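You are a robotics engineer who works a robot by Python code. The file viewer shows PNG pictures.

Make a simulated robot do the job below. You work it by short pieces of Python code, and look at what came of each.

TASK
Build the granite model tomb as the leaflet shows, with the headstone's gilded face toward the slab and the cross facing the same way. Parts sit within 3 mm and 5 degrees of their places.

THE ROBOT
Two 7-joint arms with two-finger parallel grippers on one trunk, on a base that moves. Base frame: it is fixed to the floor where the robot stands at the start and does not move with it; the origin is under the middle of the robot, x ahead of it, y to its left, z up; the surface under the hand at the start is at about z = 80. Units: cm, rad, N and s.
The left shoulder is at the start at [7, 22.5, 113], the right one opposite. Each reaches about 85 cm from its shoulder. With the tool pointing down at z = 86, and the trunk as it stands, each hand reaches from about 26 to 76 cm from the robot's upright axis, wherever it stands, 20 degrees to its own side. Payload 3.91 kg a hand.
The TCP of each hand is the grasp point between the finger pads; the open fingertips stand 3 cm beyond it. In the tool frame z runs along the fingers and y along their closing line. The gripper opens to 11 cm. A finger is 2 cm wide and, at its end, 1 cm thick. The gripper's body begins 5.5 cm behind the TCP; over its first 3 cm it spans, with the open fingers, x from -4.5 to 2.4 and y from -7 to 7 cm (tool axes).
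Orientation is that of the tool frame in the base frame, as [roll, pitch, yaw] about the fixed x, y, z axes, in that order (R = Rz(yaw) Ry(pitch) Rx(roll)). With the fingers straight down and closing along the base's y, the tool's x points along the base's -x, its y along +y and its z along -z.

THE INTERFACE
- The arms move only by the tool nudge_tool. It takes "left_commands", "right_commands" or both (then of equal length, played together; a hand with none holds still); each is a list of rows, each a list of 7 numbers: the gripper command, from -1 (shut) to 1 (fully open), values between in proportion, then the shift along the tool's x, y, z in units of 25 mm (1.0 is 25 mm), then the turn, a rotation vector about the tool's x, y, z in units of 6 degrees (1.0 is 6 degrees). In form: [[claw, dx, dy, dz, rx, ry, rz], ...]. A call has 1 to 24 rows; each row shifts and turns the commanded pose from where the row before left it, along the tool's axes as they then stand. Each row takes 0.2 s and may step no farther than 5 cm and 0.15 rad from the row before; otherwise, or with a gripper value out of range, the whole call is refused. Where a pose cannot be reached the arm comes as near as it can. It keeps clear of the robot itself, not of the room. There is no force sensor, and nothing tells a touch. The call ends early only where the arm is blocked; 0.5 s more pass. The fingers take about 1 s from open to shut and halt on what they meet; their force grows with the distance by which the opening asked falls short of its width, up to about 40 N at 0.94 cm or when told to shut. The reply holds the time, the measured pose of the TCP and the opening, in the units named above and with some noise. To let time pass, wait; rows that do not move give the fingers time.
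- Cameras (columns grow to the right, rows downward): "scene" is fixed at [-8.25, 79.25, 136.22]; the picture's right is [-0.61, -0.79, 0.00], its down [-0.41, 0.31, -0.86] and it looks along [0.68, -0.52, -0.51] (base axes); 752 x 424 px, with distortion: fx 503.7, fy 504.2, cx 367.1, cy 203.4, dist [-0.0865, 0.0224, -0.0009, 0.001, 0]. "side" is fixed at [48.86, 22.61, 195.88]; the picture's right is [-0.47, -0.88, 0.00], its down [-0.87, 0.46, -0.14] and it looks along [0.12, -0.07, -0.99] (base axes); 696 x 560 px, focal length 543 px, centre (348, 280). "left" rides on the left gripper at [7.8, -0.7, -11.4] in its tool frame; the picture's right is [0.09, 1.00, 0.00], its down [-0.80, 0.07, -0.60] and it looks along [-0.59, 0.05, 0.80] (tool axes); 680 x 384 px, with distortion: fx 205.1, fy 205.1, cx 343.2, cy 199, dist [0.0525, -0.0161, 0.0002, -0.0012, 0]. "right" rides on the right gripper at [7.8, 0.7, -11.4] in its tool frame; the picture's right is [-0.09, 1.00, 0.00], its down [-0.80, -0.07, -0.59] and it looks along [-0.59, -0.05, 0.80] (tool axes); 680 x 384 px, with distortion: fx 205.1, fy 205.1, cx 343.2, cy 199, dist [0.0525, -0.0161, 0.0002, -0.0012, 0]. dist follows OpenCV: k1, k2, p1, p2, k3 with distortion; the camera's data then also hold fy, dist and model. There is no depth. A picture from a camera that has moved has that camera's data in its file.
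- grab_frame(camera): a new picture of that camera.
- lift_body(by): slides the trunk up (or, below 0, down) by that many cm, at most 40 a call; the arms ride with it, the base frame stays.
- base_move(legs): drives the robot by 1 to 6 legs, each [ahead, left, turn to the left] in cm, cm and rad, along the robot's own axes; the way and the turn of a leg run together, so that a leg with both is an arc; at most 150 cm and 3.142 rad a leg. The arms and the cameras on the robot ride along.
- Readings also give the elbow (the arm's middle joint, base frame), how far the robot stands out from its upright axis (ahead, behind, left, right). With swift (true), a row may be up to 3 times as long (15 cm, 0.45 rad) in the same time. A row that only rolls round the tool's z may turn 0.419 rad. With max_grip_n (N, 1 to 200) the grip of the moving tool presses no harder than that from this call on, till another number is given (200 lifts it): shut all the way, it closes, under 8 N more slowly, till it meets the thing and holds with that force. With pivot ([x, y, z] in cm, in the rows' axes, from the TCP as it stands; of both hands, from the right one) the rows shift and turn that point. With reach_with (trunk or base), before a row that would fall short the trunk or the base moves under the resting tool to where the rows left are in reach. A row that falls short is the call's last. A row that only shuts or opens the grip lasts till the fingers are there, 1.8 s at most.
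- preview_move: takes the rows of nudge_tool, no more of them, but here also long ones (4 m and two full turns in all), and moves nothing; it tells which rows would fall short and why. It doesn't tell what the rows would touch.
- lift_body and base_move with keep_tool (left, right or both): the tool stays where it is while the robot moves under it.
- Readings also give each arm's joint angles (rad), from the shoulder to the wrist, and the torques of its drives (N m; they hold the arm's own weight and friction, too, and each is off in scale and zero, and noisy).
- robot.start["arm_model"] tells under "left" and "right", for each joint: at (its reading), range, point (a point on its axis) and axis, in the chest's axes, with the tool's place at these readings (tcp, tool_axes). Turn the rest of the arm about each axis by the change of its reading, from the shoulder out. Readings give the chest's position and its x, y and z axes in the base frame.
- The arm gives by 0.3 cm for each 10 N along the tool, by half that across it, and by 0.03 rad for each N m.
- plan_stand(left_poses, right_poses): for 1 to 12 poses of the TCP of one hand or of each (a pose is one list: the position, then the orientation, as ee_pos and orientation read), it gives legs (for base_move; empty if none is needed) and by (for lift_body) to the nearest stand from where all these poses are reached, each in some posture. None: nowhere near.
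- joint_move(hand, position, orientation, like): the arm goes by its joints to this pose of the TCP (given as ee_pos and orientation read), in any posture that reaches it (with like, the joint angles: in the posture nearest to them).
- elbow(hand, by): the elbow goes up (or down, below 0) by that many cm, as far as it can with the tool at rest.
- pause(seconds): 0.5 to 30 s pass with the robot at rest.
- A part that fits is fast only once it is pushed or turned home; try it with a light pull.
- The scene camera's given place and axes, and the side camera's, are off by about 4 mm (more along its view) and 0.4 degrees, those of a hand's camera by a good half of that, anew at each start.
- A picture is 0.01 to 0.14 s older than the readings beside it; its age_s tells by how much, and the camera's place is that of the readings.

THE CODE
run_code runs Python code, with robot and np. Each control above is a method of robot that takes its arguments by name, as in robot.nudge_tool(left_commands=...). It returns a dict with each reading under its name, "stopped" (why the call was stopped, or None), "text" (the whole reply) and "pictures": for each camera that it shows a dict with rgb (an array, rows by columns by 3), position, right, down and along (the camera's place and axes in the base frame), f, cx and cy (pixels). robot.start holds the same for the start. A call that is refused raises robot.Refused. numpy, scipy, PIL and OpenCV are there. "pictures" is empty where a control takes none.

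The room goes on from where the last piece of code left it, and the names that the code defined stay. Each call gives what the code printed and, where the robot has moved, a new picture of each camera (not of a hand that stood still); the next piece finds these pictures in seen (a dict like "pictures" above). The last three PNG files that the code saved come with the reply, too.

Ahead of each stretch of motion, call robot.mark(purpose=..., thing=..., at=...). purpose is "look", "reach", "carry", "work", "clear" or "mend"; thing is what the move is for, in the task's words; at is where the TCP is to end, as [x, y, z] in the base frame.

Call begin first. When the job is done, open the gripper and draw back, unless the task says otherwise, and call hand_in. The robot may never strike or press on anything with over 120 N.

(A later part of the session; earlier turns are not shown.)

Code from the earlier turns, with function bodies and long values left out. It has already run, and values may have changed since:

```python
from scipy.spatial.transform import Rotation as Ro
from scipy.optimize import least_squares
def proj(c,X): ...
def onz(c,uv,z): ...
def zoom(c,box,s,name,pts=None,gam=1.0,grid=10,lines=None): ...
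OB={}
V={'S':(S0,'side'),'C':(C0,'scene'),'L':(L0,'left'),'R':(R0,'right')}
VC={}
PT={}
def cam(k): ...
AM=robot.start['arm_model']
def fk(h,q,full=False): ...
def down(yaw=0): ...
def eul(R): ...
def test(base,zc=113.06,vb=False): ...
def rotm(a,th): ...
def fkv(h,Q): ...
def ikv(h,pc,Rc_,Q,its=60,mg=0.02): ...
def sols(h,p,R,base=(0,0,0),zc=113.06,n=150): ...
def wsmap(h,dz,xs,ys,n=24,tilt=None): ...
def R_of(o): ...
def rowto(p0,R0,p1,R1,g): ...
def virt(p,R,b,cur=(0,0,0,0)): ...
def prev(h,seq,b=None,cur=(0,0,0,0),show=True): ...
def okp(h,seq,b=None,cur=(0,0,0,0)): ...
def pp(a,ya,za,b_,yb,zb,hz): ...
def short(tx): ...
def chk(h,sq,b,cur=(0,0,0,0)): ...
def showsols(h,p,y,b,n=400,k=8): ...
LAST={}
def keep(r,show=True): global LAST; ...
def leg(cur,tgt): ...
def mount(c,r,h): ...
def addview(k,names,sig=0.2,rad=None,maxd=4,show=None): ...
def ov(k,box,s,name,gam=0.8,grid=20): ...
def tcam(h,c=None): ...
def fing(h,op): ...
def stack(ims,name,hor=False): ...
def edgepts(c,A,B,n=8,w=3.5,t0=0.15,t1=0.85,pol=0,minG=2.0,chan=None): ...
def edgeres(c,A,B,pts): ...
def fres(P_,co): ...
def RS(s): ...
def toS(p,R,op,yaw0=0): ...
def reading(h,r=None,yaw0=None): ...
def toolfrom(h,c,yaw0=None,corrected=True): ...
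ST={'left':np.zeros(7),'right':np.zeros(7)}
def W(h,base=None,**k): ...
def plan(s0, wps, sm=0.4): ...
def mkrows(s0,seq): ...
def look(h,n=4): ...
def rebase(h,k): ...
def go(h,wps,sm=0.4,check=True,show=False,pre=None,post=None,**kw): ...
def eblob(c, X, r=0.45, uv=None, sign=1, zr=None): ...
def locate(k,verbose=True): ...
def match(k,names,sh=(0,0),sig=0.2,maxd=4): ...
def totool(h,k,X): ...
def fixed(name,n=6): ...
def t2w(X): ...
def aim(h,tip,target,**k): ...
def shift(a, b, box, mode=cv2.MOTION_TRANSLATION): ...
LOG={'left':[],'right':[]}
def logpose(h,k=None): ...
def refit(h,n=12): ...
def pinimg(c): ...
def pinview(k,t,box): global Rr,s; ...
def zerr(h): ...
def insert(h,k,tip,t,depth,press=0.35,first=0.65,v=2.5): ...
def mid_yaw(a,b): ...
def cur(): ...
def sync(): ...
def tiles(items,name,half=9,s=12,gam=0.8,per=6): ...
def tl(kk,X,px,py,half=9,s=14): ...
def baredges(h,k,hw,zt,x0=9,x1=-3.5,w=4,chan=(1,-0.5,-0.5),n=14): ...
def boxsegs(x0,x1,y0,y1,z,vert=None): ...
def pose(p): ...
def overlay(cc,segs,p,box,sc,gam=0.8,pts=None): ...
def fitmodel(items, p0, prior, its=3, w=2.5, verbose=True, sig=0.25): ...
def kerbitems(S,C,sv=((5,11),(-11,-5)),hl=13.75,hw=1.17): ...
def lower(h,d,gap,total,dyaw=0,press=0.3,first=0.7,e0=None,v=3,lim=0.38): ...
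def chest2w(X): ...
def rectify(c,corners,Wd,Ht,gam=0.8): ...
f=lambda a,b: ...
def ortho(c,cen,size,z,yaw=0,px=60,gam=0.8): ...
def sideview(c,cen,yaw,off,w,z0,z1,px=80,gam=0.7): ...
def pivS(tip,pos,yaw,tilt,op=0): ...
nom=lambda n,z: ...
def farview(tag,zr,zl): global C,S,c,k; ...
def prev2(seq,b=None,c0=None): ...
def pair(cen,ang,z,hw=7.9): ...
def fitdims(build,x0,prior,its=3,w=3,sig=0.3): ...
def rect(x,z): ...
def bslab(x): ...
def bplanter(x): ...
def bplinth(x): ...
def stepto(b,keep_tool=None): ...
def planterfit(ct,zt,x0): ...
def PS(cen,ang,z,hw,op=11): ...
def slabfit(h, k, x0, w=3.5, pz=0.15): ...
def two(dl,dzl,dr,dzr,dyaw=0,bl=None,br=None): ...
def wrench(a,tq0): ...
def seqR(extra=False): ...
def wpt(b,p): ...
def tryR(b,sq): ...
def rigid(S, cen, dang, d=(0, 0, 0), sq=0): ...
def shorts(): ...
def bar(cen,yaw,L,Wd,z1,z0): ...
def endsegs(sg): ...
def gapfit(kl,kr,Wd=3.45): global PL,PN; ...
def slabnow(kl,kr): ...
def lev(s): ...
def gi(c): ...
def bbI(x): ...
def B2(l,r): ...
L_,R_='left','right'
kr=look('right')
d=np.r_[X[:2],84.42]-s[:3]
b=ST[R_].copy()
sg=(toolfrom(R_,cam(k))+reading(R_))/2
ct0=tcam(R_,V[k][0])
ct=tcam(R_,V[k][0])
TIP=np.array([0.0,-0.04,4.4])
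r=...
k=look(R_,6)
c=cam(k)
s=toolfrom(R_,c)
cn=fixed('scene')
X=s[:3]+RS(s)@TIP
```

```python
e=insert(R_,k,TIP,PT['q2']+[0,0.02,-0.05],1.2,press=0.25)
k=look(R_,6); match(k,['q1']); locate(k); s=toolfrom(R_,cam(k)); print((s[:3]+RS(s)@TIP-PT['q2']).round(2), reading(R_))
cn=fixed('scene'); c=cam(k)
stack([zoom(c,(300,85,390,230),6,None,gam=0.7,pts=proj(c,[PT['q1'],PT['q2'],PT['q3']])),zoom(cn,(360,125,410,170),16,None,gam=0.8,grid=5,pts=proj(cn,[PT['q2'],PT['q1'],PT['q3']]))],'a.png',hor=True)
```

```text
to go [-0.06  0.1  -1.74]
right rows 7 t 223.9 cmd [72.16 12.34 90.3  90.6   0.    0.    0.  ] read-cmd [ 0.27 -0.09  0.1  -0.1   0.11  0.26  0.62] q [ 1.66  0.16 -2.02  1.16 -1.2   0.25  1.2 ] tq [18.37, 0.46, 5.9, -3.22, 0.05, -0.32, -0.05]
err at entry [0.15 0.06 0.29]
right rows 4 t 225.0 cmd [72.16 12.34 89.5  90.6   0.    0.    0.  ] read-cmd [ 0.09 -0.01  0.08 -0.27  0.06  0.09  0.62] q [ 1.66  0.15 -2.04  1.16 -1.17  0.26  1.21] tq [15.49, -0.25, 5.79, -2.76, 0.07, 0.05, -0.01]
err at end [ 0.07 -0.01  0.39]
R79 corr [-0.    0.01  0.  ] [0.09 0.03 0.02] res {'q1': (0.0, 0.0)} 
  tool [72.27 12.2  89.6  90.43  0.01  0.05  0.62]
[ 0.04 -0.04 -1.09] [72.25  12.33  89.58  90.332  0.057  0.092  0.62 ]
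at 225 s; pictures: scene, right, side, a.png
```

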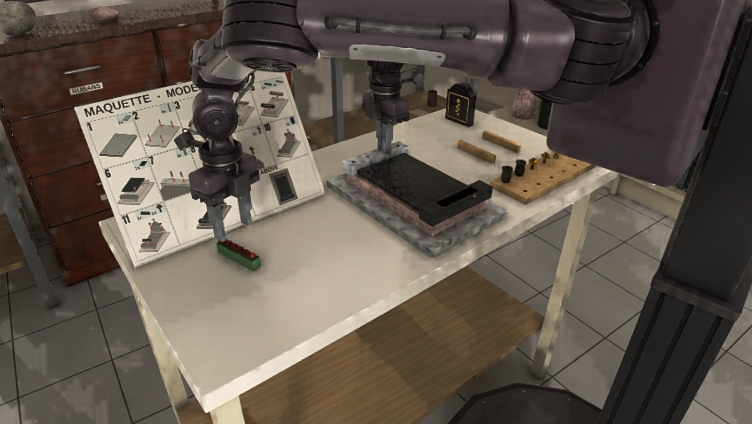

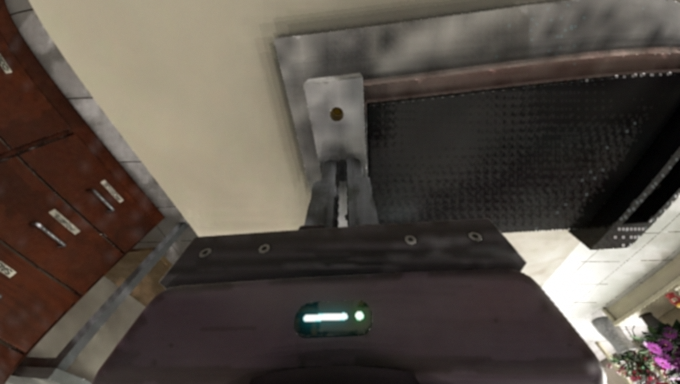

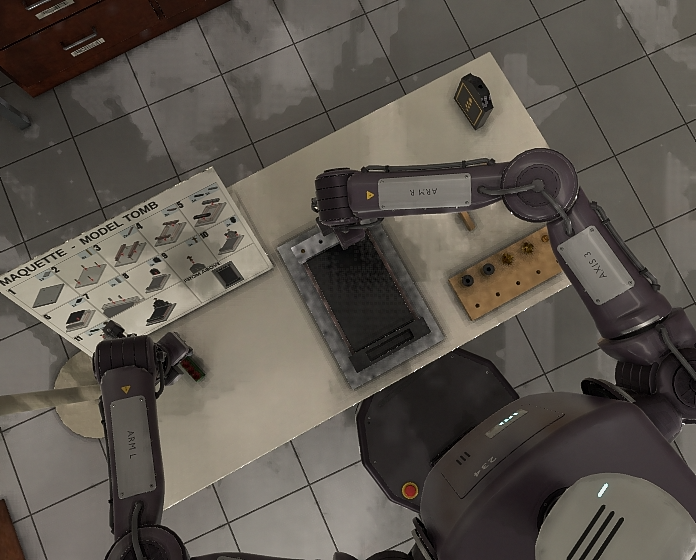

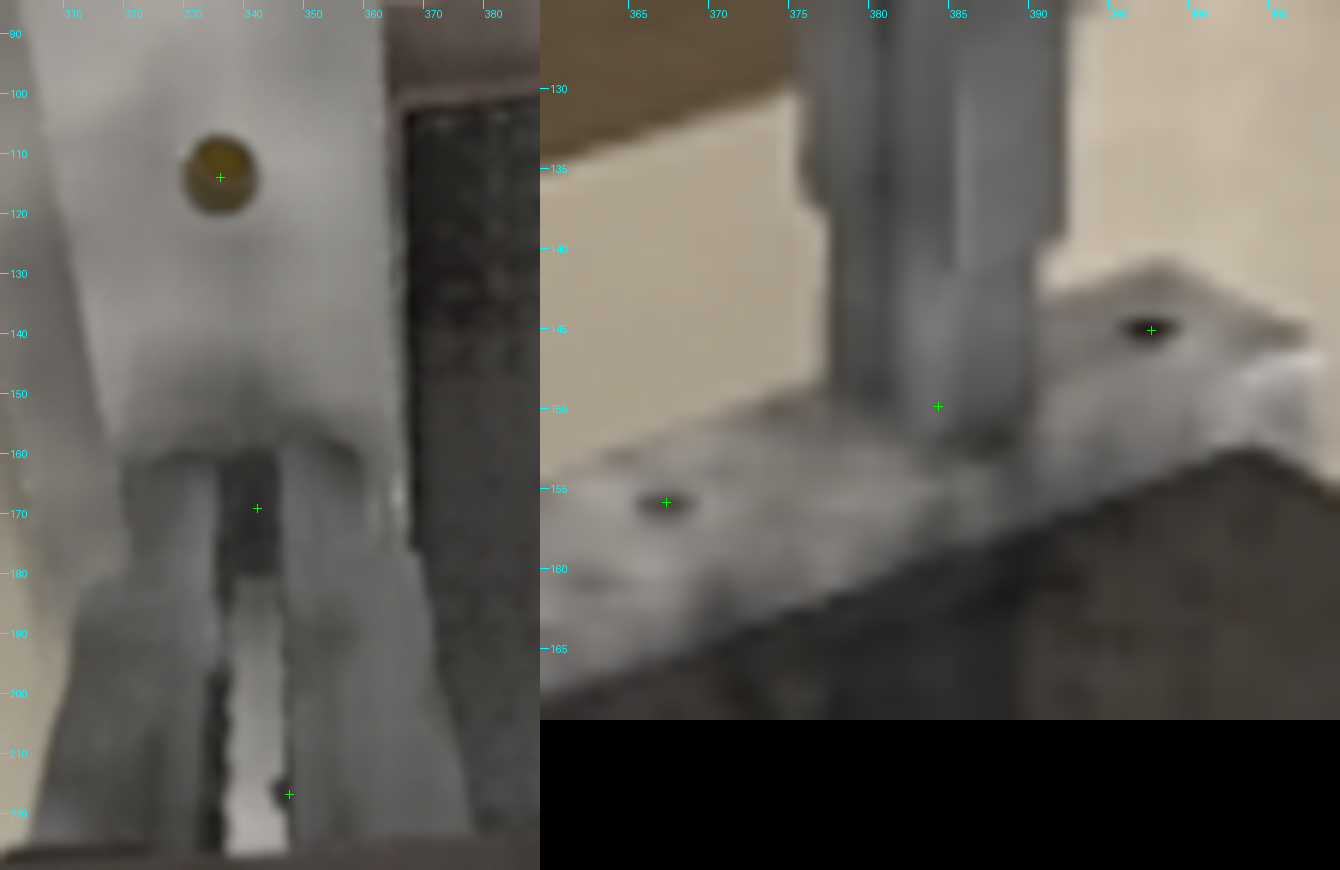

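```python
robot.mark(purpose='clear',thing='steel dowel',at=[72.2,12.3,92.5])
r=go(R_,[(W(R_,z=92.5),7)],pre=2.6)
k=look(R_); c=cam(k); cn=fixed('scene')
stack([zoom(c,(300,85,390,230),6,None,gam=0.7,pts=proj(c,[PT['q2'],nom('q2',87.55)])),zoom(cn,(360,125,410,170),16,None,gam=0.8,grid=5,pts=proj(cn,[PT['q2'],nom('q2',87.55)]))],'a.png',hor=True)
robot.mark(purpose='reach',thing='steel dowel',at=[45.95,-31,84.4])
r=go(R_,[(W(R_,p=(58,-10,94.5)),24),(W(R_,p=(46.3,-29.8,91)),24),(W(R_,p=(45.88,-31.1,87.2)),7)])
kr=look(R_); c=cam(kr); OB['th5']={}; match(kr,['th5']); locate(kr); c=cam(kr)
zoom(c,(290,110,400,220),9,'b.png',gam=0.8,pts=proj(c,[PT['dw2'],nom('dw2',81.22),PT['th5']]))
```

```text
right rows 6 t 227.2 cmd [72.16 12.34 92.5  90.6   0.    0.    0.  ] read-cmd [-0.08  0.06  0.06 -0.27  0.17 -0.03  0.04] q [ 1.71  0.18 -2.01  1.21 -1.22  0.26  1.22] tq [18.1, 0.24, 6.41, -3.55, -0.1, -0.07, -0.05]
right rows 16 t 231.4 cmd [ 45.88 -31.1   87.2   90.6    0.     0.     0.  ] read-cmd [-0.1   0.09 -0.06 -0.15  0.34 -0.15  0.04] q [ 1.46  1.98 -1.9   2.22 -1.18 -0.22  0.36] tq [0.31, 1.11, 5.52, 0.12, 0.13, -0.25, 0.03]
no match th5 [347.403 199.894] None
Traceback (most recent call last):
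  File "code113", line 7, in <module>
    kr=look(R_); c=cam(kr); OB['th5']={}; match(kr,['th5']); locate(kr); c=cam(kr)
                                                             ~~~~~~^^^^
  File "code27", line 23, in locate
    r=least_squares(f,np.zeros(6),loss='soft_l1',f_scale=2,x_scale=[.001]*3+[.1]*3); VC[k]=r.x
  File "code27", line 22, in <lambda>
    f=lambda x:np.r_[((proj(corr(c0,CORR[t]+x),X)-uv)/sg[:,None]).ravel(),x/np.array([VS[0]]*3+[VS[1]]*3)]
                       ~~~~^^^^^^^^^^^^^^^^^^^^^^
  File "code4", line 15, in proj
    Y=(X-c['position'])@Rc(c).T
       ~^~~~~~~~~~~~~~
ValueError: operands could not be broadcast together with shapes (1,0) (3,)
at 231 s; pictures: scene, right, side, a.png
```

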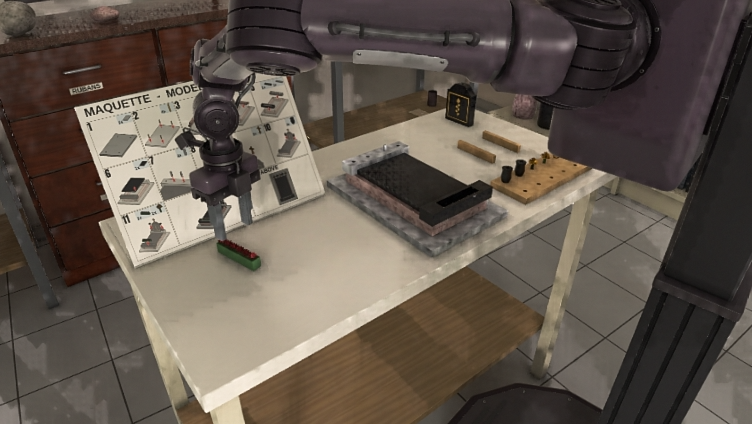

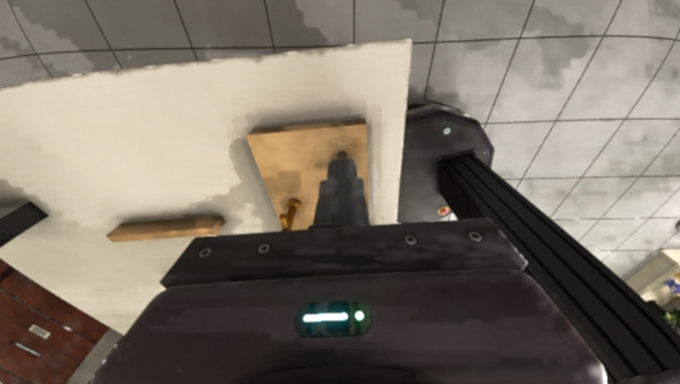

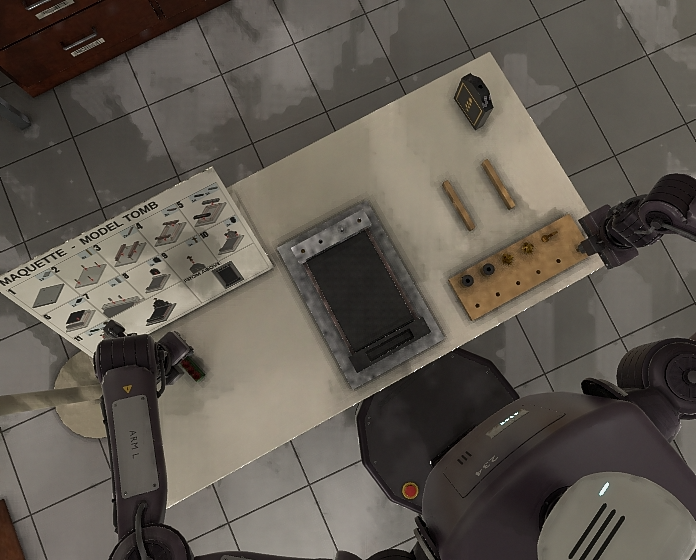

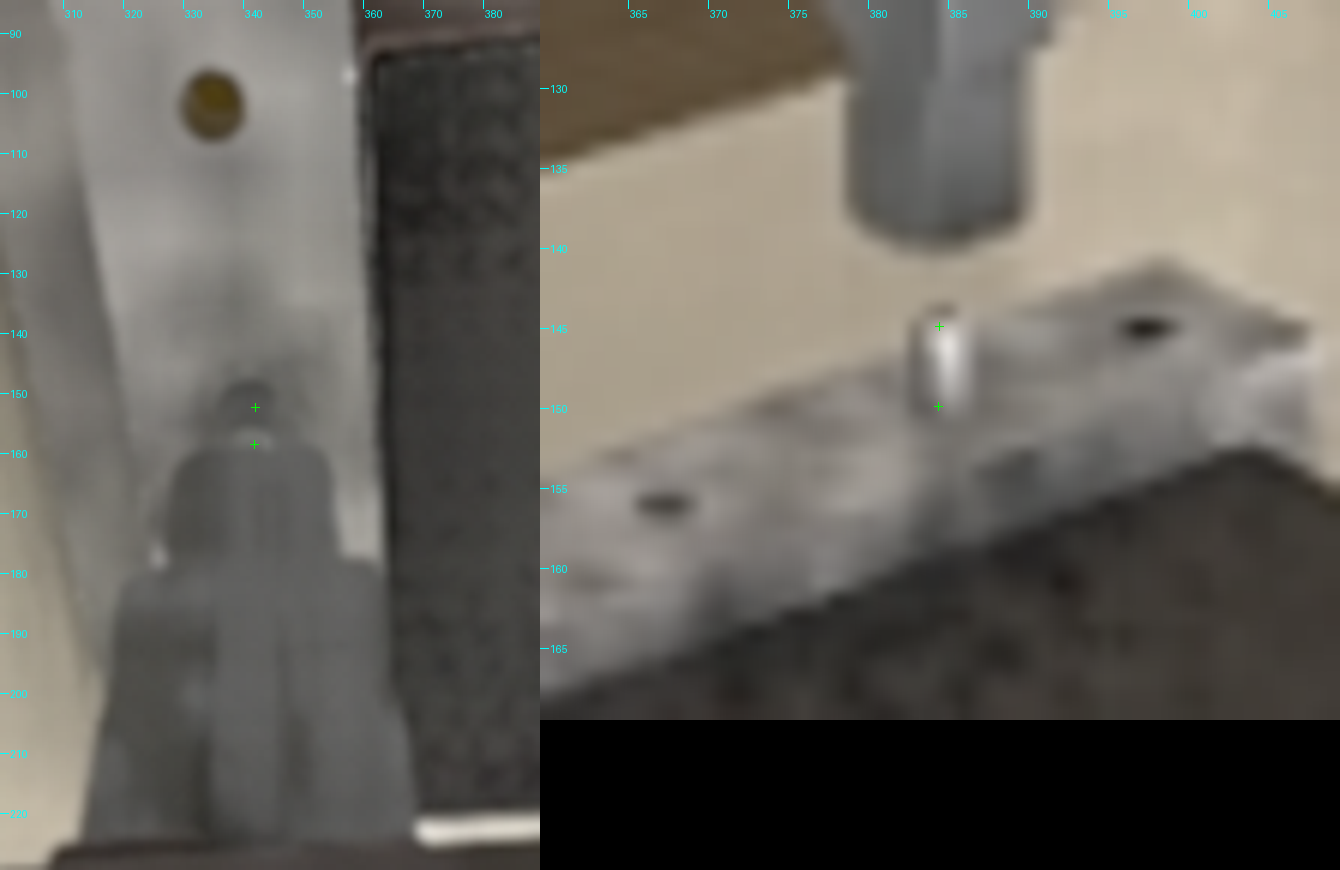

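```python
VC.pop(kr,None); c=cam(kr); s=(toolfrom(R_,c)+reading(R_))/2; print(s.round(2),toolfrom(R_,c).round(2))
zoom(c,(315,135,370,175),14,'b.png',gam=0.8,grid=5,pts=proj(c,[PT['dw2'],nom('dw2',81.22)]))
d=np.r_[45.95,-31.0,84.45]-s[:3]; print(d); b=ST[R_].copy()
r=go(R_,[(W(R_,b,d=d*[1,1,0.5],op=2.4),4),(W(R_,b,d=d+[0,0,-0.08],op=2.4),3)],pre=2.4)
k=look(R_); print(toolfrom(R_,cam(k)).round(2)); ct=tcam(R_,V[k][0])
zoom(ct,(290,110,400,220),9,'a.png',gam=0.8,pts=proj(ct,[(0,0,3.2),(0,0,1.96)]))
```

```text
[ 45.81 -31.02  87.14  90.43   0.3   -0.15   0.04] [ 45.85 -31.02  87.15  90.41   0.26  -0.16   0.04]
[ 0.137  0.017 -2.694]
right rows 8 t 233.8 cmd [ 46.02 -31.08  84.43  90.6    0.     0.     2.4 ] read-cmd [-0.13  0.01  0.09 -0.21  0.   -0.09  0.02] q [ 1.42  1.92 -1.97  2.16 -1.08 -0.25  0.33] tq [-0.29, 1.01, 3.83, 0.13, 0.54, 0.01, -0.05]
[ 45.92 -31.07  84.62  90.43   0.13  -0.05   2.42]
at 234 s; pictures: scene, right, side, b.png, a.png
```

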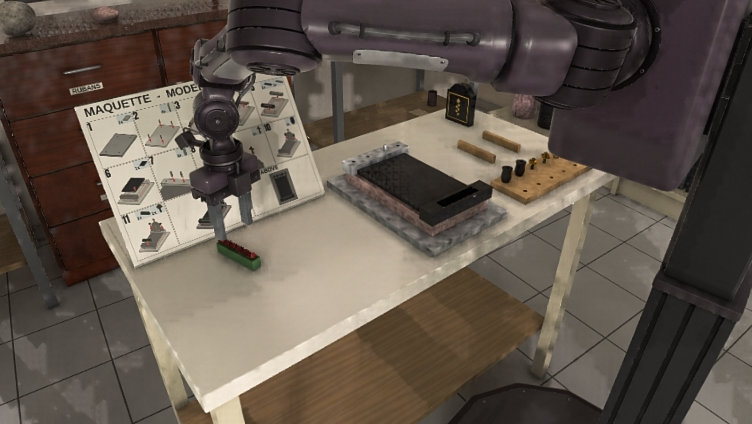

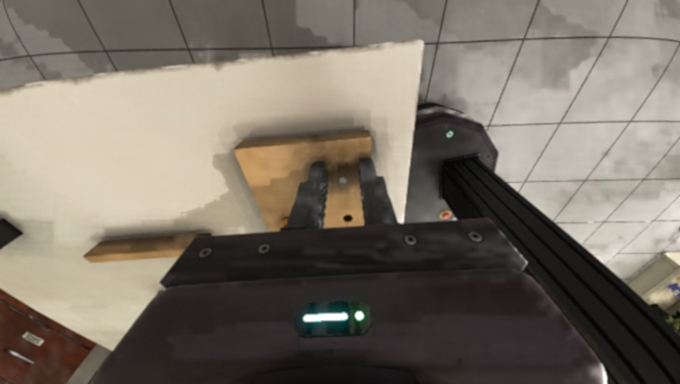

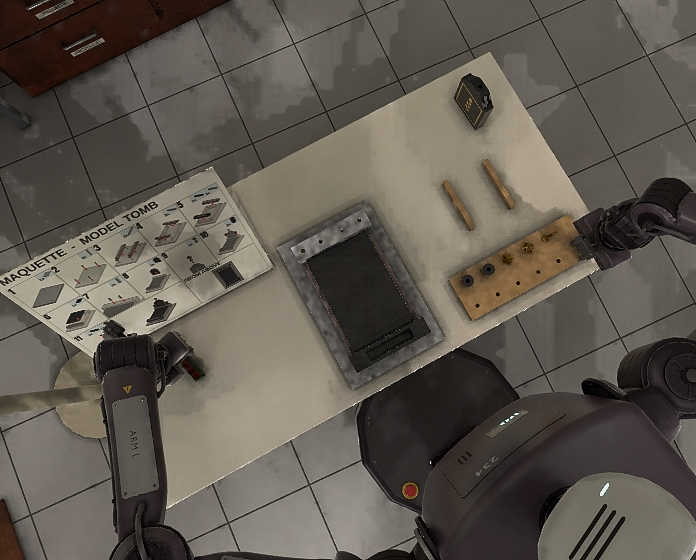

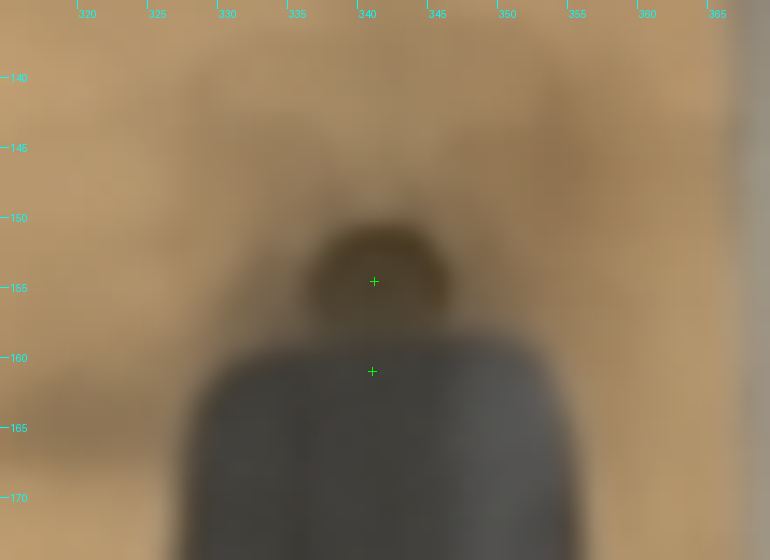

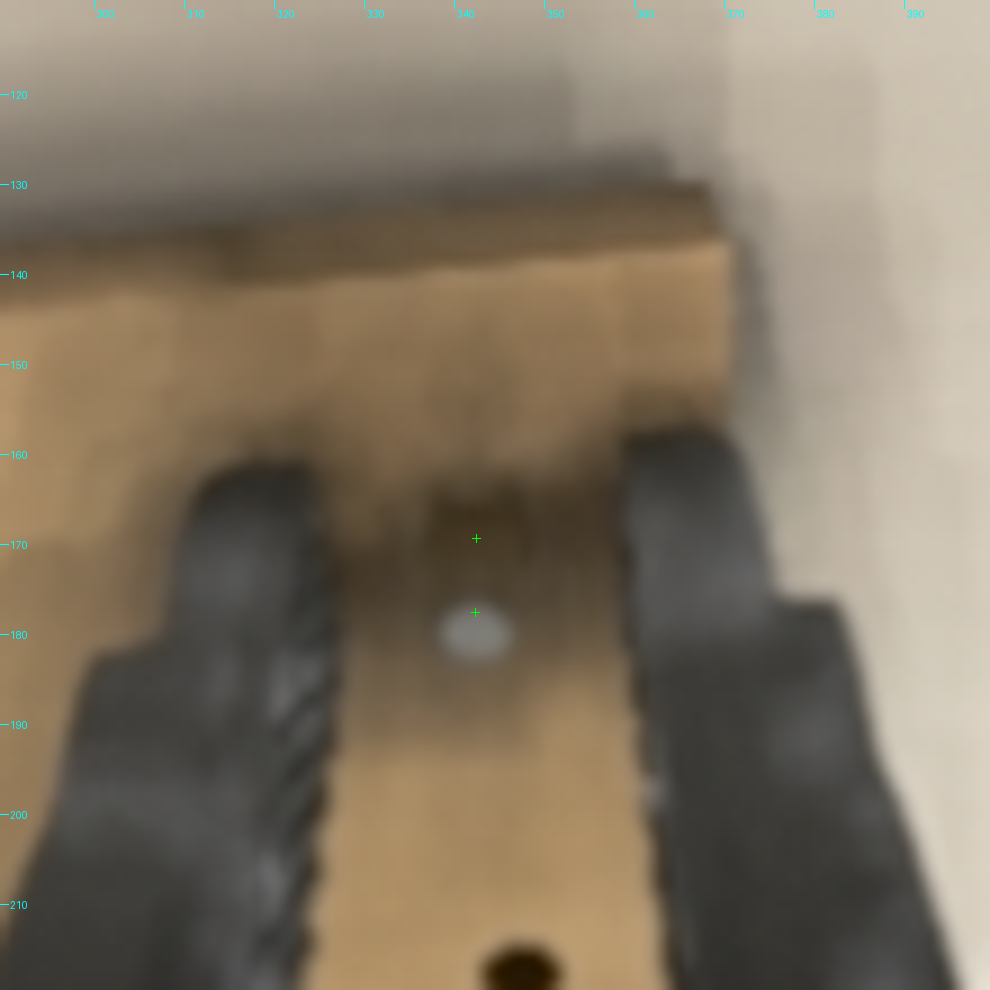

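```python
r=go(R_,[(W(R_,d=(0.0,0.2,-0.05),op=0),3)],sm=0.2,post=0); print(r['right_opening'])
assert 0.4<r['right_opening']<0.9
robot.mark(purpose='carry',thing='steel dowel',at=[72.19,17.24,89.5])
r=go(R_,[(W(R_,d=(0,0,1.8)),3),(W(R_,d=(0,0,3.5)),7)])
k=look(R_); ct=tcam(R_,V[k][0]); print(k,r['right_opening'])
zoom(ct,(315,135,370,195),12,'b.png',gam=0.6,pts=proj(ct,[TIP,(0,0,2.0)]),grid=5)
assert 0.4<r['right_opening']<0.9
r=go(R_,[(W(R_,p=(46.6,-29.8,92.5)),12),(W(R_,p=(57,-9,95)),24),(W(R_,p=(71.6,16.5,94.9)),24),(aim(R_,TIP,PT['q3']+[-0.08,0.06,2.2]),6)])
k=look(R_,6); match(k,['q1','q3']); locate(k); c=cam(k); s=toolfrom(R_,c); print(k,(s[:3]+RS(s)@TIP-PT['q3']).round(2))
cn=fixed('scene'); X=s[:3]+RS(s)@TIP
stack([zoom(c,(300,30,390,190),5,None,gam=0.7,pts=proj(c,[PT['q1'],PT['q2'],nom('q2',87.6),PT['q3'],X])),zoom(cn,(345,130,395,175),16,None,gam=0.8,grid=5,pts=proj(cn,[PT['q2'],PT['q4'],PT['q3'],X]))],'a.png',hor=True)
```

```text
right rows 3 t 234.5 cmd [ 46.02 -30.88  84.38  90.6    0.     0.     0.  ] read-cmd [-0.08 -0.02  0.27 -0.38 -0.11 -0.02  0.61] q [ 1.42  1.92 -1.97  2.16 -1.08 -0.25  0.35] tq [-0.12, 1.47, 3.54, 1.29, 0.57, 0.13, -0.11]
0.61
right rows 7 t 236.2 cmd [ 46.02 -30.88  87.88  90.6    0.     0.     0.  ] read-cmd [ 0.14  0.2  -0.03 -0.15  0.06 -0.03  0.61] q [ 1.48  1.97 -1.89  2.22 -1.22 -0.21  0.38] tq [1.01, 1.32, 5.99, 0.05, 0.02, -0.1, 0.02]
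R83 0.61
right rows 17 t 241.8 cmd [72.07 17.3  92.89 90.6   0.    0.    0.  ] read-cmd [ -8.86 -15.9    1.97  -0.15   0.17  -0.09   0.61] q [-1.15  2.56  0.98  1.9  -1.13  0.22  1.42] tq [13.47, 1.28, 6.75, -3.28, 0.06, -0.21, -0.02]
no match q3 [290.749 252.466] None
R84 corr [-0.01  0.02 -0.  ] [0.09 0.05 0.03] res {'q1': (0.0, 0.0)} 
  tool [63.19  1.4  94.79 90.5   0.15 -0.07  0.61]
R84 [ -8.95 -15.83   4.1 ]
at 242 s; pictures: scene, right, side, b.png, a.png
```

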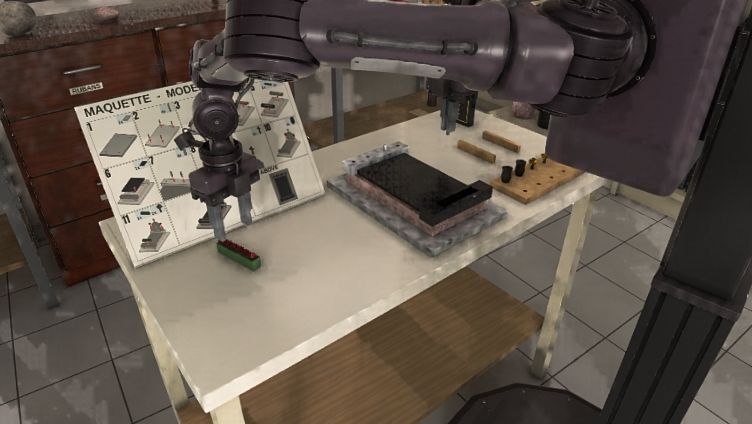

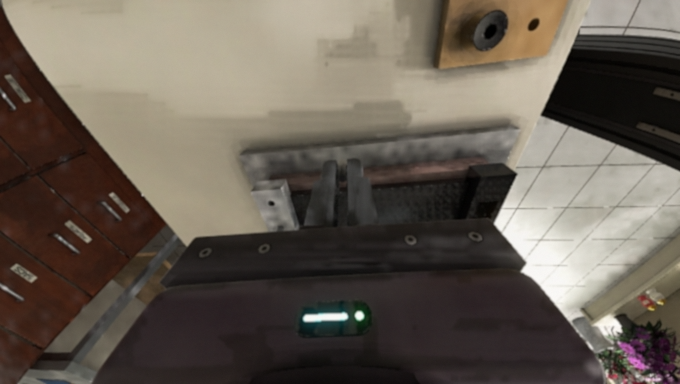

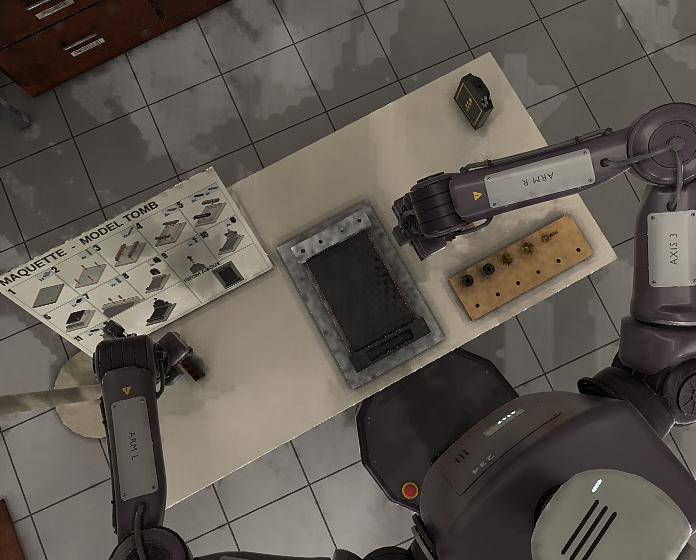

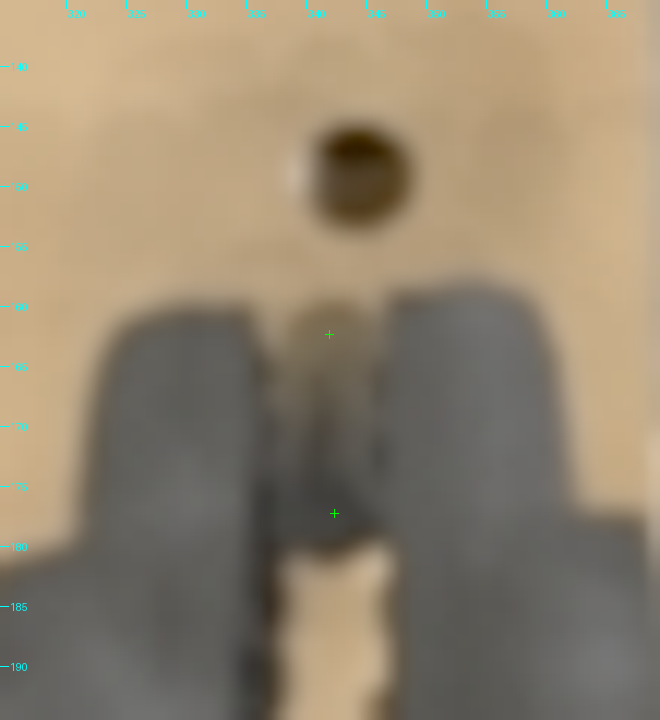

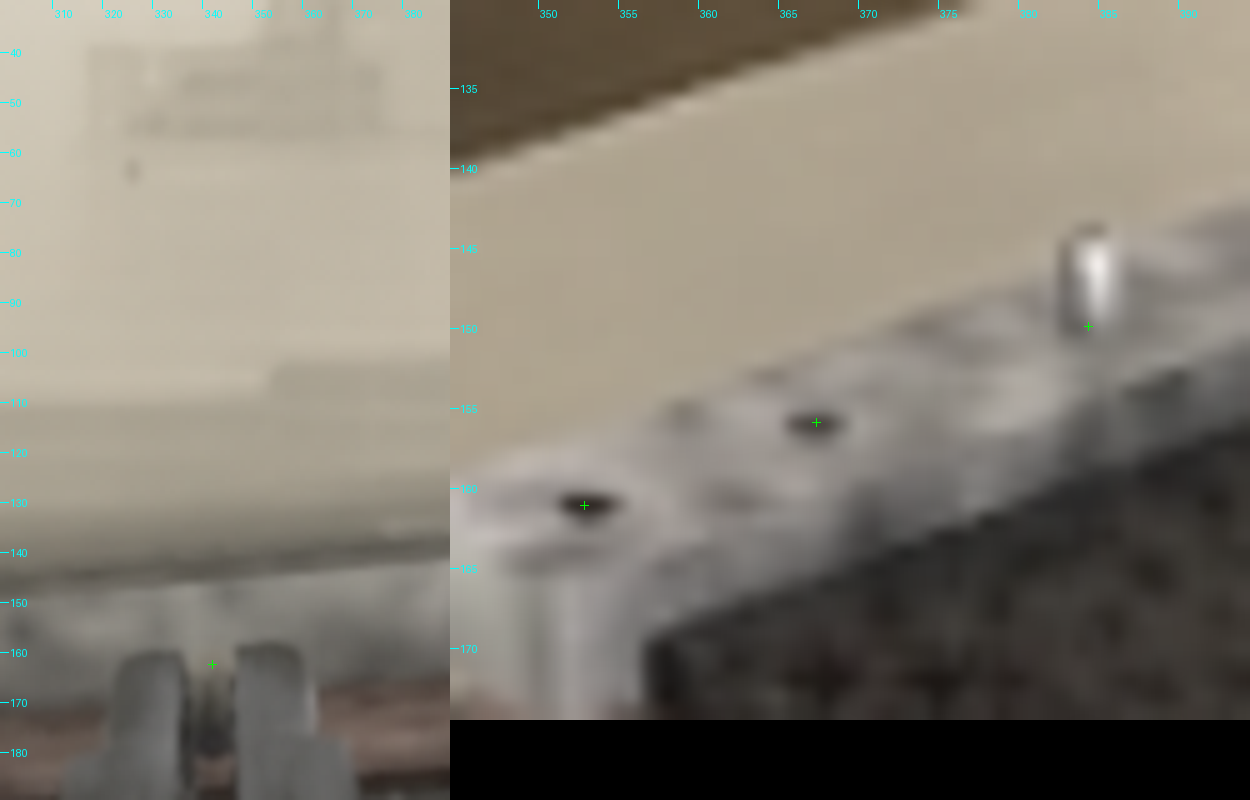

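```python
print(r['text']); print(r['stopped'])
q0=np.array(LAST['right_joint angles'])
def W2(p): 
    a=np.array(LAST['chest axes']); return np.array(LAST['chest position'])+np.array(p)@a
print(AM['right']['at'],AM['right']['axis'],AM['right']['point'])
qT=np.array([1.71,0.14,-2.0,1.15,-1.25,0.27,1.25])
for t in np.linspace(0,1,11):
    P_,T_,pts,axs=fk(R_,q0+(qT-q0)*t,True); print(round(t,1),W2(P_).round(1),'elbow',W2(pts[3]).round(1),'z',T_[:,2].round(2),'j1.j3',round(axs[0]@axs[2],3))
```

```text
clock: 241.8
left_ee_pos: [63.75, 53.72, 89.21]
left_orientation: [-3.137, 0.003, 0.292]
left_opening: 4.99
left_joint angles: [1.761, 0.817, -2.157, 1.3, -1.169, 0.236, -0.955]
left_joint torques: [16.9, -1.27, 7.31, -1.77, -0.02, 0.01, -0.03]
left_elbow: [36.34, 55.81, 126.35]
right_ee_pos: [63.21, 1.4, 94.86]
right_orientation: [-3.14, 0.003, -1.563]
right_opening: 0.61
right_joint angles: [-1.148, 2.559, 0.979, 1.895, -1.127, 0.218, 1.424]
right_joint torques: [13.47, 1.28, 6.75, -3.28, 0.06, -0.21, -0.02]
right_elbow: [52.62, -23.59, 132.86]
right hand out of reach, approached as far as the arm can: row 11 (row 11: joint 1, 2 at its end (1 is at the shoulder); short by 2.3 cm and 0.0 rad)
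right joints allow a turn about the tool's z of: [1.571, -4.363]
trunk travel left (down, up): [-72.7, 21.3]
robot x, y, heading: [15.67, 8.29, 0.174]
stands out: [65.4, 26.5, 50.9, 45.1]
chest position: [16.16, 8.52, 123.05]
chest axes: [[0.9853, 0.1709, -0.0045], [-0.1709, 0.9853, -0.0007], [0.0043, 0.0015, 1.0]]
None
[2.4576, 0.721, -2.01027, 2.03383, -1.46154, 0.65083, 2.77263] [[0.0, -1.0, -0.0002], [0.7772, 0.0001, -0.6293], [0.4727, -0.6602, 0.5836], [-0.5266, 0.3194, 0.7878], [0.7385, -0.2871, 0.61], [0.3612, 0.9325, 0.0017], [0.0056, -0.0004, -1.0]] [[6.62, -15.52, 0.04], [6.62, -22.52, 0.04], [10.87, -28.46, 5.29], [22.21, -40.97, 17.94], [35.69, -15.81, 16.75], [39.96, -17.45, 10.8], [39.99, -17.45, 5.3]]
0.0 [62.9  1.4 95. ] elbow [ 52.9 -23.3 132.7] z [ 0.01  0.   -1.  ] j1.j3 0.55
0.1 [ 70.1 -14.   99.5] elbow [ 47.1 -30.5 135.7] z [ 0.11 -0.09 -0.99] j1.j3 0.734
0.2 [ 70.4 -27.  101.2] elbow [ 40.6 -36.4 134.8] z [ 0.15 -0.08 -0.99] j1.j3 0.875
0.3 [ 67.4 -34.1  98. ] elbow [ 35.6 -40.3 130.1] z [ 0.16  0.04 -0.99] j1.j3 0.966
0.4 [ 64.9 -33.5  91.5] elbow [ 33.6 -41.8 123.3] z [ 0.17  0.23 -0.96] j1.j3 1.0
0.5 [ 64.6 -25.9  85.2] elbow [ 35.2 -40.5 116.3] z [ 0.14  0.43 -0.89] j1.j3 0.976
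0.6 [ 65.4 -14.2  82. ] elbow [ 39.9 -36.8 111.4] z [ 0.05  0.58 -0.81] j1.j3 0.895
0.7 [66.  -2.2 82.1] elbow [ 46.2 -31.1 110.1] z [-0.08  0.62 -0.78] j1.j3 0.762
0.8 [66.2  7.  84.1] elbow [ 52.2 -24.3 112.7] z [-0.18  0.52 -0.83] j1.j3 0.584
0.9 [67.8 11.8 86.9] elbow [ 55.9 -16.9 118.6] z [-0.17  0.3  -0.94] j1.j3 0.373
1.0 [72.6 12.7 92.1] elbow [ 56.3  -9.8 126.4] z [ 0.02 -0.01 -1.  ] j1.j3 0.14
at 242 s; pictures: none, as the robot has not moved
```

```python
RG=np.array(AM['right']['range'])
def chest(dz=0):
    return np.array(LAST['chest position'])+[0,0,dz],np.array(LAST['chest axes'])
def ik(h,p,R,qi,dz=0,q5=-1.2,w5=0.3,wq=0.02):
    o,A=chest(dz); pc=A@(np.array(p,float)-o); Rcc=A@R; rg=np.array(AM[h]['range'])
    def f(q):
        P_,T_=fk(h,q); return np.r_[(P_-pc)*1,Ro.from_matrix(T_@Rcc.T).as_rotvec()*30,w5*min(0,q[4]-q5)*10,wq*(q-qi)]
    r=least_squares(f,np.clip(qi,rg[:,0]+1e-3,rg[:,1]-1e-3),bounds=(rg[:,0],rg[:,1])); return r.x,np.linalg.norm(r.fun[:6])
qn=np.array([1.7,0.5,-2.0,1.6,-1.2,0.1,1.2])
for dz in (2,6,8,10,13):
    print('chest z',123.05+dz)
    for n,p,y,q7 in [('q3',(72.2,17.24,89.5),90,1.2),('hs pick',(84.6,-26.8,90),183,-0.9),('hs place',(72.2,14.7,96),271,-1.9),('cross pick',(51.3,-26,87),270,-2.5),('cross place',(72.2,14.7,106),270,-1.9),('v4',(72.1,21.3,90.5),270,-1.9),('v pick',(51.2,-6,85.5),270,-2)]:
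        qi=qn.copy(); qi[6]=q7
        if n=='cross pick': qi[1]=1.6
        q,e=ik(R_,p,down(y),qi,dz); print('  ',n,q.round(2),round(e,2))
```

```text
chest z 125.05
   q3 [ 1.6  -0.04 -2.05  0.93 -1.2   0.3   1.19] 0.0
   hs pick [ 1.61  0.49 -2.57  0.56 -0.94  0.81 -1.13] 0.0
   hs place [ 1.79  0.07 -2.08  1.14 -1.2   0.4  -1.9 ] 0.0
   cross pick [ 1.62  1.67 -2.07  2.13 -1.19 -0.23 -2.56] 0.0
   cross place [ 2.05  0.05 -2.17  1.2  -1.2   0.65 -1.84] 0.0
   v4 [ 1.61 -0.2  -2.14  0.76 -1.18  0.44 -1.93] 0.0
   v pick [ 1.62  0.91 -2.16  2.19 -1.09 -0.28 -1.77] 0.0
chest z 129.05
   q3 [ 1.52 -0.07 -2.09  0.85 -1.13  0.3   1.17] 0.0
   hs pick [ 1.47  0.44 -2.57  0.42 -0.87  0.85 -1.1 ] 0.0
   hs place [ 1.68  0.07 -2.04  1.08 -1.2   0.31 -1.94] 0.0
   cross pick [ 1.55  1.6  -2.15  2.05 -1.03 -0.26 -2.59] 0.0
   cross place [ 1.95  0.06 -2.14  1.19 -1.2   0.55 -1.84] 0.0
   v4 [ 1.54 -0.25 -2.22  0.68 -1.1   0.46 -1.92] 0.0
   v pick [ 1.53  0.87 -2.2   2.09 -0.99 -0.34 -1.84] 0.0
chest z 131.05
   q3 [ 1.48 -0.1  -2.13  0.79 -1.1   0.3   1.16] 0.0
   hs pick [ 1.35  0.38 -2.57  0.23 -0.86  0.92 -1.13] 0.05
   hs place [ 1.63  0.06 -2.03  1.04 -1.19  0.27 -1.97] 0.0
   cross pick [ 1.51  1.55 -2.18  2.01 -0.95 -0.27 -2.6 ] 0.0
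   cross place [ 1.9   0.07 -2.12  1.18 -1.2   0.5  -1.85] 0.0
   v4 [ 1.5  -0.28 -2.29  0.63 -1.05  0.49 -1.9 ] 0.0
   v pick [ 1.48  0.84 -2.22  2.04 -0.94 -0.36 -1.87] 0.0
chest z 133.05
   q3 [ 1.44 -0.13 -2.17  0.73 -1.06  0.32  1.16] 0.0
   hs pick [ 1.3   0.37 -2.57  0.21 -0.8   0.91 -1.08] 0.4
   hs place [ 1.59  0.05 -2.05  1.01 -1.16  0.26 -1.97] 0.0
   cross pick [ 1.47  1.5  -2.21  1.96 -0.87 -0.27 -2.61] 0.0
   cross place [ 1.84  0.07 -2.1   1.16 -1.2   0.45 -1.87] 0.0
   v4 [ 1.45 -0.31 -2.37  0.58 -0.99  0.54 -1.87] 0.0
   v pick [ 1.44  0.81 -2.23  1.99 -0.89 -0.37 -1.89] 0.0
chest z 136.05
   q3 [ 1.38 -0.19 -2.26  0.63 -0.99  0.38  1.17] 0.0
   hs pick [ 1.24  0.37 -2.57  0.18 -0.71  0.89 -1.02] 1.05
   hs place [ 1.53  0.02 -2.08  0.95 -1.12  0.25 -1.99] 0.0
   cross pick [ 1.38  1.42 -2.23  1.89 -0.76 -0.26 -2.61] 0.0
   cross place [ 1.76  0.07 -2.07  1.13 -1.2   0.38 -1.89] 0.0
   v4 [ 1.39 -0.36 -2.54  0.51 -0.86  0.64 -1.77] 0.0
   v pick [ 1.37  0.77 -2.25  1.91 -0.81 -0.38 -1.94] 0.0
at 242 s; pictures: none, as the robot has not moved
```

```python
pn=reading(R_)[:3]
def simflip(P1,P2,dz=0,q5b=-1.35,show=True):
    q=q0.copy()
    for t in np.linspace(0,1,8)[1:]: q,e=ik(R_,pn+(np.array(P1)-pn)*t,down(90.6),q,dz,q5=-1.15)
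    qb,e2=ik(R_,P2,down(90.6),np.array([1.6,1.2,-2.0,2.0,-1.3,0,0.9]),dz,q5=q5b,w5=1)
    o,A=chest(dz); X=[]; tl=[]
    for t in np.linspace(0,1,21):
        P_,T_=fk(R_,q+(qb-q)*t); X.append(o+P_@A); tl.append(np.degrees(np.arccos(-T_[2,2])))
    X=np.array(X)
    if show: print(P1,P2,dz,'qa',q.round(2),round(e,2),'qb',qb.round(2),round(e2,2),'zmin %.1f'%X[:,2].min(),'at',X[np.argmin(X[:,2]),:2].round(0),'x',X[:,0].min().round(0),X[:,0].max().round(0),'ymin %.1f'%X[:,1].min(),'tilt %.0f'%max(tl),'len %.0f'%(np.linalg.norm(np.diff(X,axis=0),axis=1).sum()+np.linalg.norm(np.array(P1)-pn)))
    return q,qb,X
for dz in(0,4):
  for P1,P2 in [((57,-13,93),(57,-13,93)),((57,-13,93),(59,-9,94)),((55,-17,93),(59,-9,94)),((59,-7,93),(59,-9,94)),((59,-7,93),(57,-13,93)),((55,-17,93),(62,-2,95)),((52,-21,93),(62,-2,95)),((57,-13,95),(57,-13,95))]:
    simflip(np.array(P1)+[0,0,dz],np.array(P2)+[0,0,dz],dz)
```

```text
code118:8: RuntimeWarning: invalid value encountered in arccos
  P_,T_=fk(R_,q+(qb-q)*t); X.append(o+P_@A); tl.append(np.degrees(np.arccos(-T_[2,2])))
[ 57 -13  93] [ 57 -13  93] 0 qa [-0.93  2.06  0.67  2.19 -1.15  0.06  1.16] 0.0 qb [ 1.86  1.2  -2.03  2.17 -1.35 -0.02  1.11] 0.0 zmin 91.1 at [ 55. -14.] x 55.0 58.0 ymin -23.4 tilt nan len 42
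[ 57 -13  93] [59 -9 94] 0 qa [-0.93  2.06  0.67  2.19 -1.15  0.06  1.16] 0.0 qb [ 1.83  1.04 -1.98  2.1  -1.35  0.03  1.2 ] 0.0 zmin 91.1 at [ 56. -12.] x 56.0 59.0 ymin -22.4 tilt nan len 46
[ 55 -17  93] [59 -9 94] 0 qa [-0.67  1.94  0.4   2.25 -1.15  0.04  1.04] 0.0 qb [ 1.83  1.04 -1.98  2.1  -1.35  0.03  1.2 ] 0.0 zmin 90.9 at [ 55. -13.] x 55.0 59.0 ymin -20.7 tilt nan len 43
[59 -7 93] [59 -9 94] 0 qa [-1.09  2.27  0.85  2.1  -1.13  0.1   1.31] 0.0 qb [ 1.83  1.04 -1.98  2.1  -1.35  0.03  1.2 ] 0.0 zmin 91.4 at [ 57. -13.] x 57.0 61.0 ymin -25.9 tilt nan len 53
[59 -7 93] [ 57 -13  93] 0 qa [-1.09  2.27  0.85  2.1  -1.13  0.1   1.31] 0.0 qb [ 1.86  1.2  -2.03  2.17 -1.35 -0.02  1.11] 0.0 zmin 91.3 at [ 56. -15.] x 56.0 61.0 ymin -27.1 tilt nan len 51
[ 55 -17  93] [62 -2 95] 0 qa [-0.67  1.94  0.4   2.25 -1.15  0.04  1.04] 0.0 qb [ 1.8   0.78 -1.9   1.94 -1.35  0.09  1.3 ] 0.0 zmin 90.5 at [ 56. -11.] x 55.0 62.0 ymin -20.1 tilt nan len 50
[ 52 -21  93] [62 -2 95] 0 qa [-0.18  1.95 -0.17  2.33 -1.06  0.04  0.93] 0.0 qb [ 1.8   0.78 -1.9   1.94 -1.35  0.09  1.3 ] 0.0 zmin 90.3 at [ 55. -11.] x 52.0 62.0 ymin -21.0 tilt nan len 52
[ 57 -13  95] [ 57 -13  95] 0 qa [-0.81  2.09  0.61  2.22 -1.15  0.12  1.18] 0.0 qb [ 2.02  1.18 -2.14  2.2  -1.35  0.04  1.13] 0.0 zmin 93.0 at [ 55. -13.] x 55.0 58.0 ymin -22.5 tilt nan len 42
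[ 57 -13  97] [ 57 -13  97] 4 qa [-0.9   2.08  0.63  2.2  -1.12  0.07  1.16] 0.0 qb [ 1.86  1.2  -2.03  2.17 -1.35 -0.02  1.11] 0.0 zmin 95.1 at [ 55. -14.] x 55.0 58.0 ymin -23.5 tilt nan len 43
[ 57 -13  97] [59 -9 98] 4 qa [-0.9   2.08  0.63  2.2  -1.12  0.07  1.16] 0.0 qb [ 1.83  1.04 -1.98  2.1  -1.35  0.03  1.2 ] 0.0 zmin 95.1 at [ 56. -12.] x 56.0 59.0 ymin -22.5 tilt nan len 46
[ 55 -17  97] [59 -9 98] 4 qa [-0.67  1.94  0.4   2.25 -1.15  0.04  1.04] 0.0 qb [ 1.83  1.04 -1.98  2.1  -1.35  0.03  1.2 ] 0.0 zmin 94.9 at [ 55. -13.] x 55.0 59.0 ymin -20.7 tilt nan len 43
[59 -7 97] [59 -9 98] 4 qa [-1.01  2.32  0.75  2.11 -1.05  0.13  1.33] 0.0 qb [ 1.83  1.04 -1.98  2.1  -1.35  0.03  1.2 ] 0.0 zmin 95.5 at [ 57. -13.] x 57.0 62.0 ymin -26.1 tilt nan len 53
[59 -7 97] [ 57 -13  97] 4 qa [-1.01  2.32  0.75  2.11 -1.05  0.13  1.33] 0.0 qb [ 1.86  1.2  -2.03  2.17 -1.35 -0.02  1.11] 0.0 zmin 95.3 at [ 56. -15.] x 56.0 61.0 ymin -27.3 tilt nan len 52
[ 55 -17  97] [62 -2 99] 4 qa [-0.67  1.94  0.4   2.25 -1.15  0.04  1.04] 0.0 qb [ 1.8   0.78 -1.9   1.94 -1.35  0.09  1.3 ] 0.0 zmin 94.5 at [ 56. -11.] x 55.0 62.0 ymin -20.1 tilt nan len 50
[ 52 -21  97] [62 -2 99] 4 qa [-0.18  1.95 -0.17  2.33 -1.06  0.04  0.93] 0.0 qb [ 1.8   0.78 -1.9   1.94 -1.35  0.09  1.3 ] 0.0 zmin 94.3 at [ 55. -11.] x 52.0 62.0 ymin -21.0 tilt nan len 52
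[ 57 -13  99] [ 57 -13  99] 4 qa [-0.81  2.09  0.61  2.22 -1.15  0.12  1.18] 0.0 qb [ 2.02  1.18 -2.14  2.2  -1.35  0.04  1.13] 0.0 zmin 97.0 at [ 55. -13.] x 55.0 58.0 ymin -22.5 tilt nan len 42
at 242 s; pictures: none, as the robot has not moved
```

```python
s=(reading(R_)+toolfrom(R_,cam(k)))/2; s[4:6]=0; s[6]=0; s[3]=90.6; ST[R_]=s; print(s)
robot.mark(purpose='mend',thing='steel dowel',at=[59.5,-8,97])
r=go(R_,[(W(R_,p=(56.5,-14,97)),18)])
print(r['text'])
qb,e2=ik(R_,(59.5,-8,97),down(90.6),np.array([1.7,1.0,-2.0,2.0,-1.3,0,1.1]),0,q5=-1.25,w5=1); print(qb,e2)
q=np.array(LAST['right_joint angles']); o,A=chest(0)
X=np.array([o+fk(R_,q+(qb-q)*t)[0]@A for t in np.linspace(0,1,11)]); print(X.round(1))
```

```text
[63.2    1.4   94.824 90.6    0.     0.     0.   ]
right rows 7 t 244.4 cmd [ 56.5 -14.   97.   90.6   0.    0.    0. ] read-cmd [ 0.02  0.15  0.01 -0.21  0.17 -0.15  0.61] q [-0.72  2.02  0.61  2.26 -1.23  0.15  1.16] tq [8.32, 6.59, 6.09, -2.23, 0.12, -0.06, 0.05]
clock: 244.4
left_ee_pos: [63.82, 53.51, 89.27]
left_orientation: [-3.135, 0.003, 0.292]
left_opening: 4.99
left_joint angles: [1.761, 0.813, -2.157, 1.297, -1.169, 0.237, -0.956]
left_joint torques: [16.54, -1.16, 7.09, -1.72, -0.03, -0.01, -0.02]
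left_elbow: [36.62, 55.68, 126.25]
right_ee_pos: [56.52, -13.85, 97.01]
right_orientation: [-3.139, 0.003, -1.564]
right_opening: 0.61
right_joint angles: [-0.721, 2.016, 0.611, 2.265, -1.232, 0.148, 1.164]
right_joint torques: [8.32, 6.59, 6.09, -2.23, 0.12, -0.06, 0.05]
right_elbow: [41.04, -36.86, 132.42]
right joints allow a turn about the tool's z of: [1.745, -4.189]
trunk travel left (down, up): [-72.7, 21.3]
robot x, y, heading: [15.67, 8.29, 0.174]
stands out: [65.5, 26.5, 50.8, 56.9]
chest position: [16.24, 8.39, 123.09]
chest axes: [[0.9853, 0.1708, -0.0039], [-0.1708, 0.9853, 0.0001], [0.0039, 0.0006, 1.0]]
[ 2.112  0.935 -2.208  2.121 -1.25   0.169  1.274] 1.6959149103241565e-05
[[ 56.2 -14.   97.1]
 [ 56.6 -17.8  97.6]
 [ 56.3 -19.2  97.2]
 [ 56.  -18.2  96.2]
 [ 55.9 -15.4  95.2]
 [ 55.9 -11.4  94.7]
 [ 55.9  -7.4  94.7]
 [ 55.8  -4.4  94.9]
 [ 56.   -3.3  95.1]
 [ 57.2  -4.4  95.6]
 [ 59.5  -8.   97. ]]
at 244 s; pictures: scene, right, side
```

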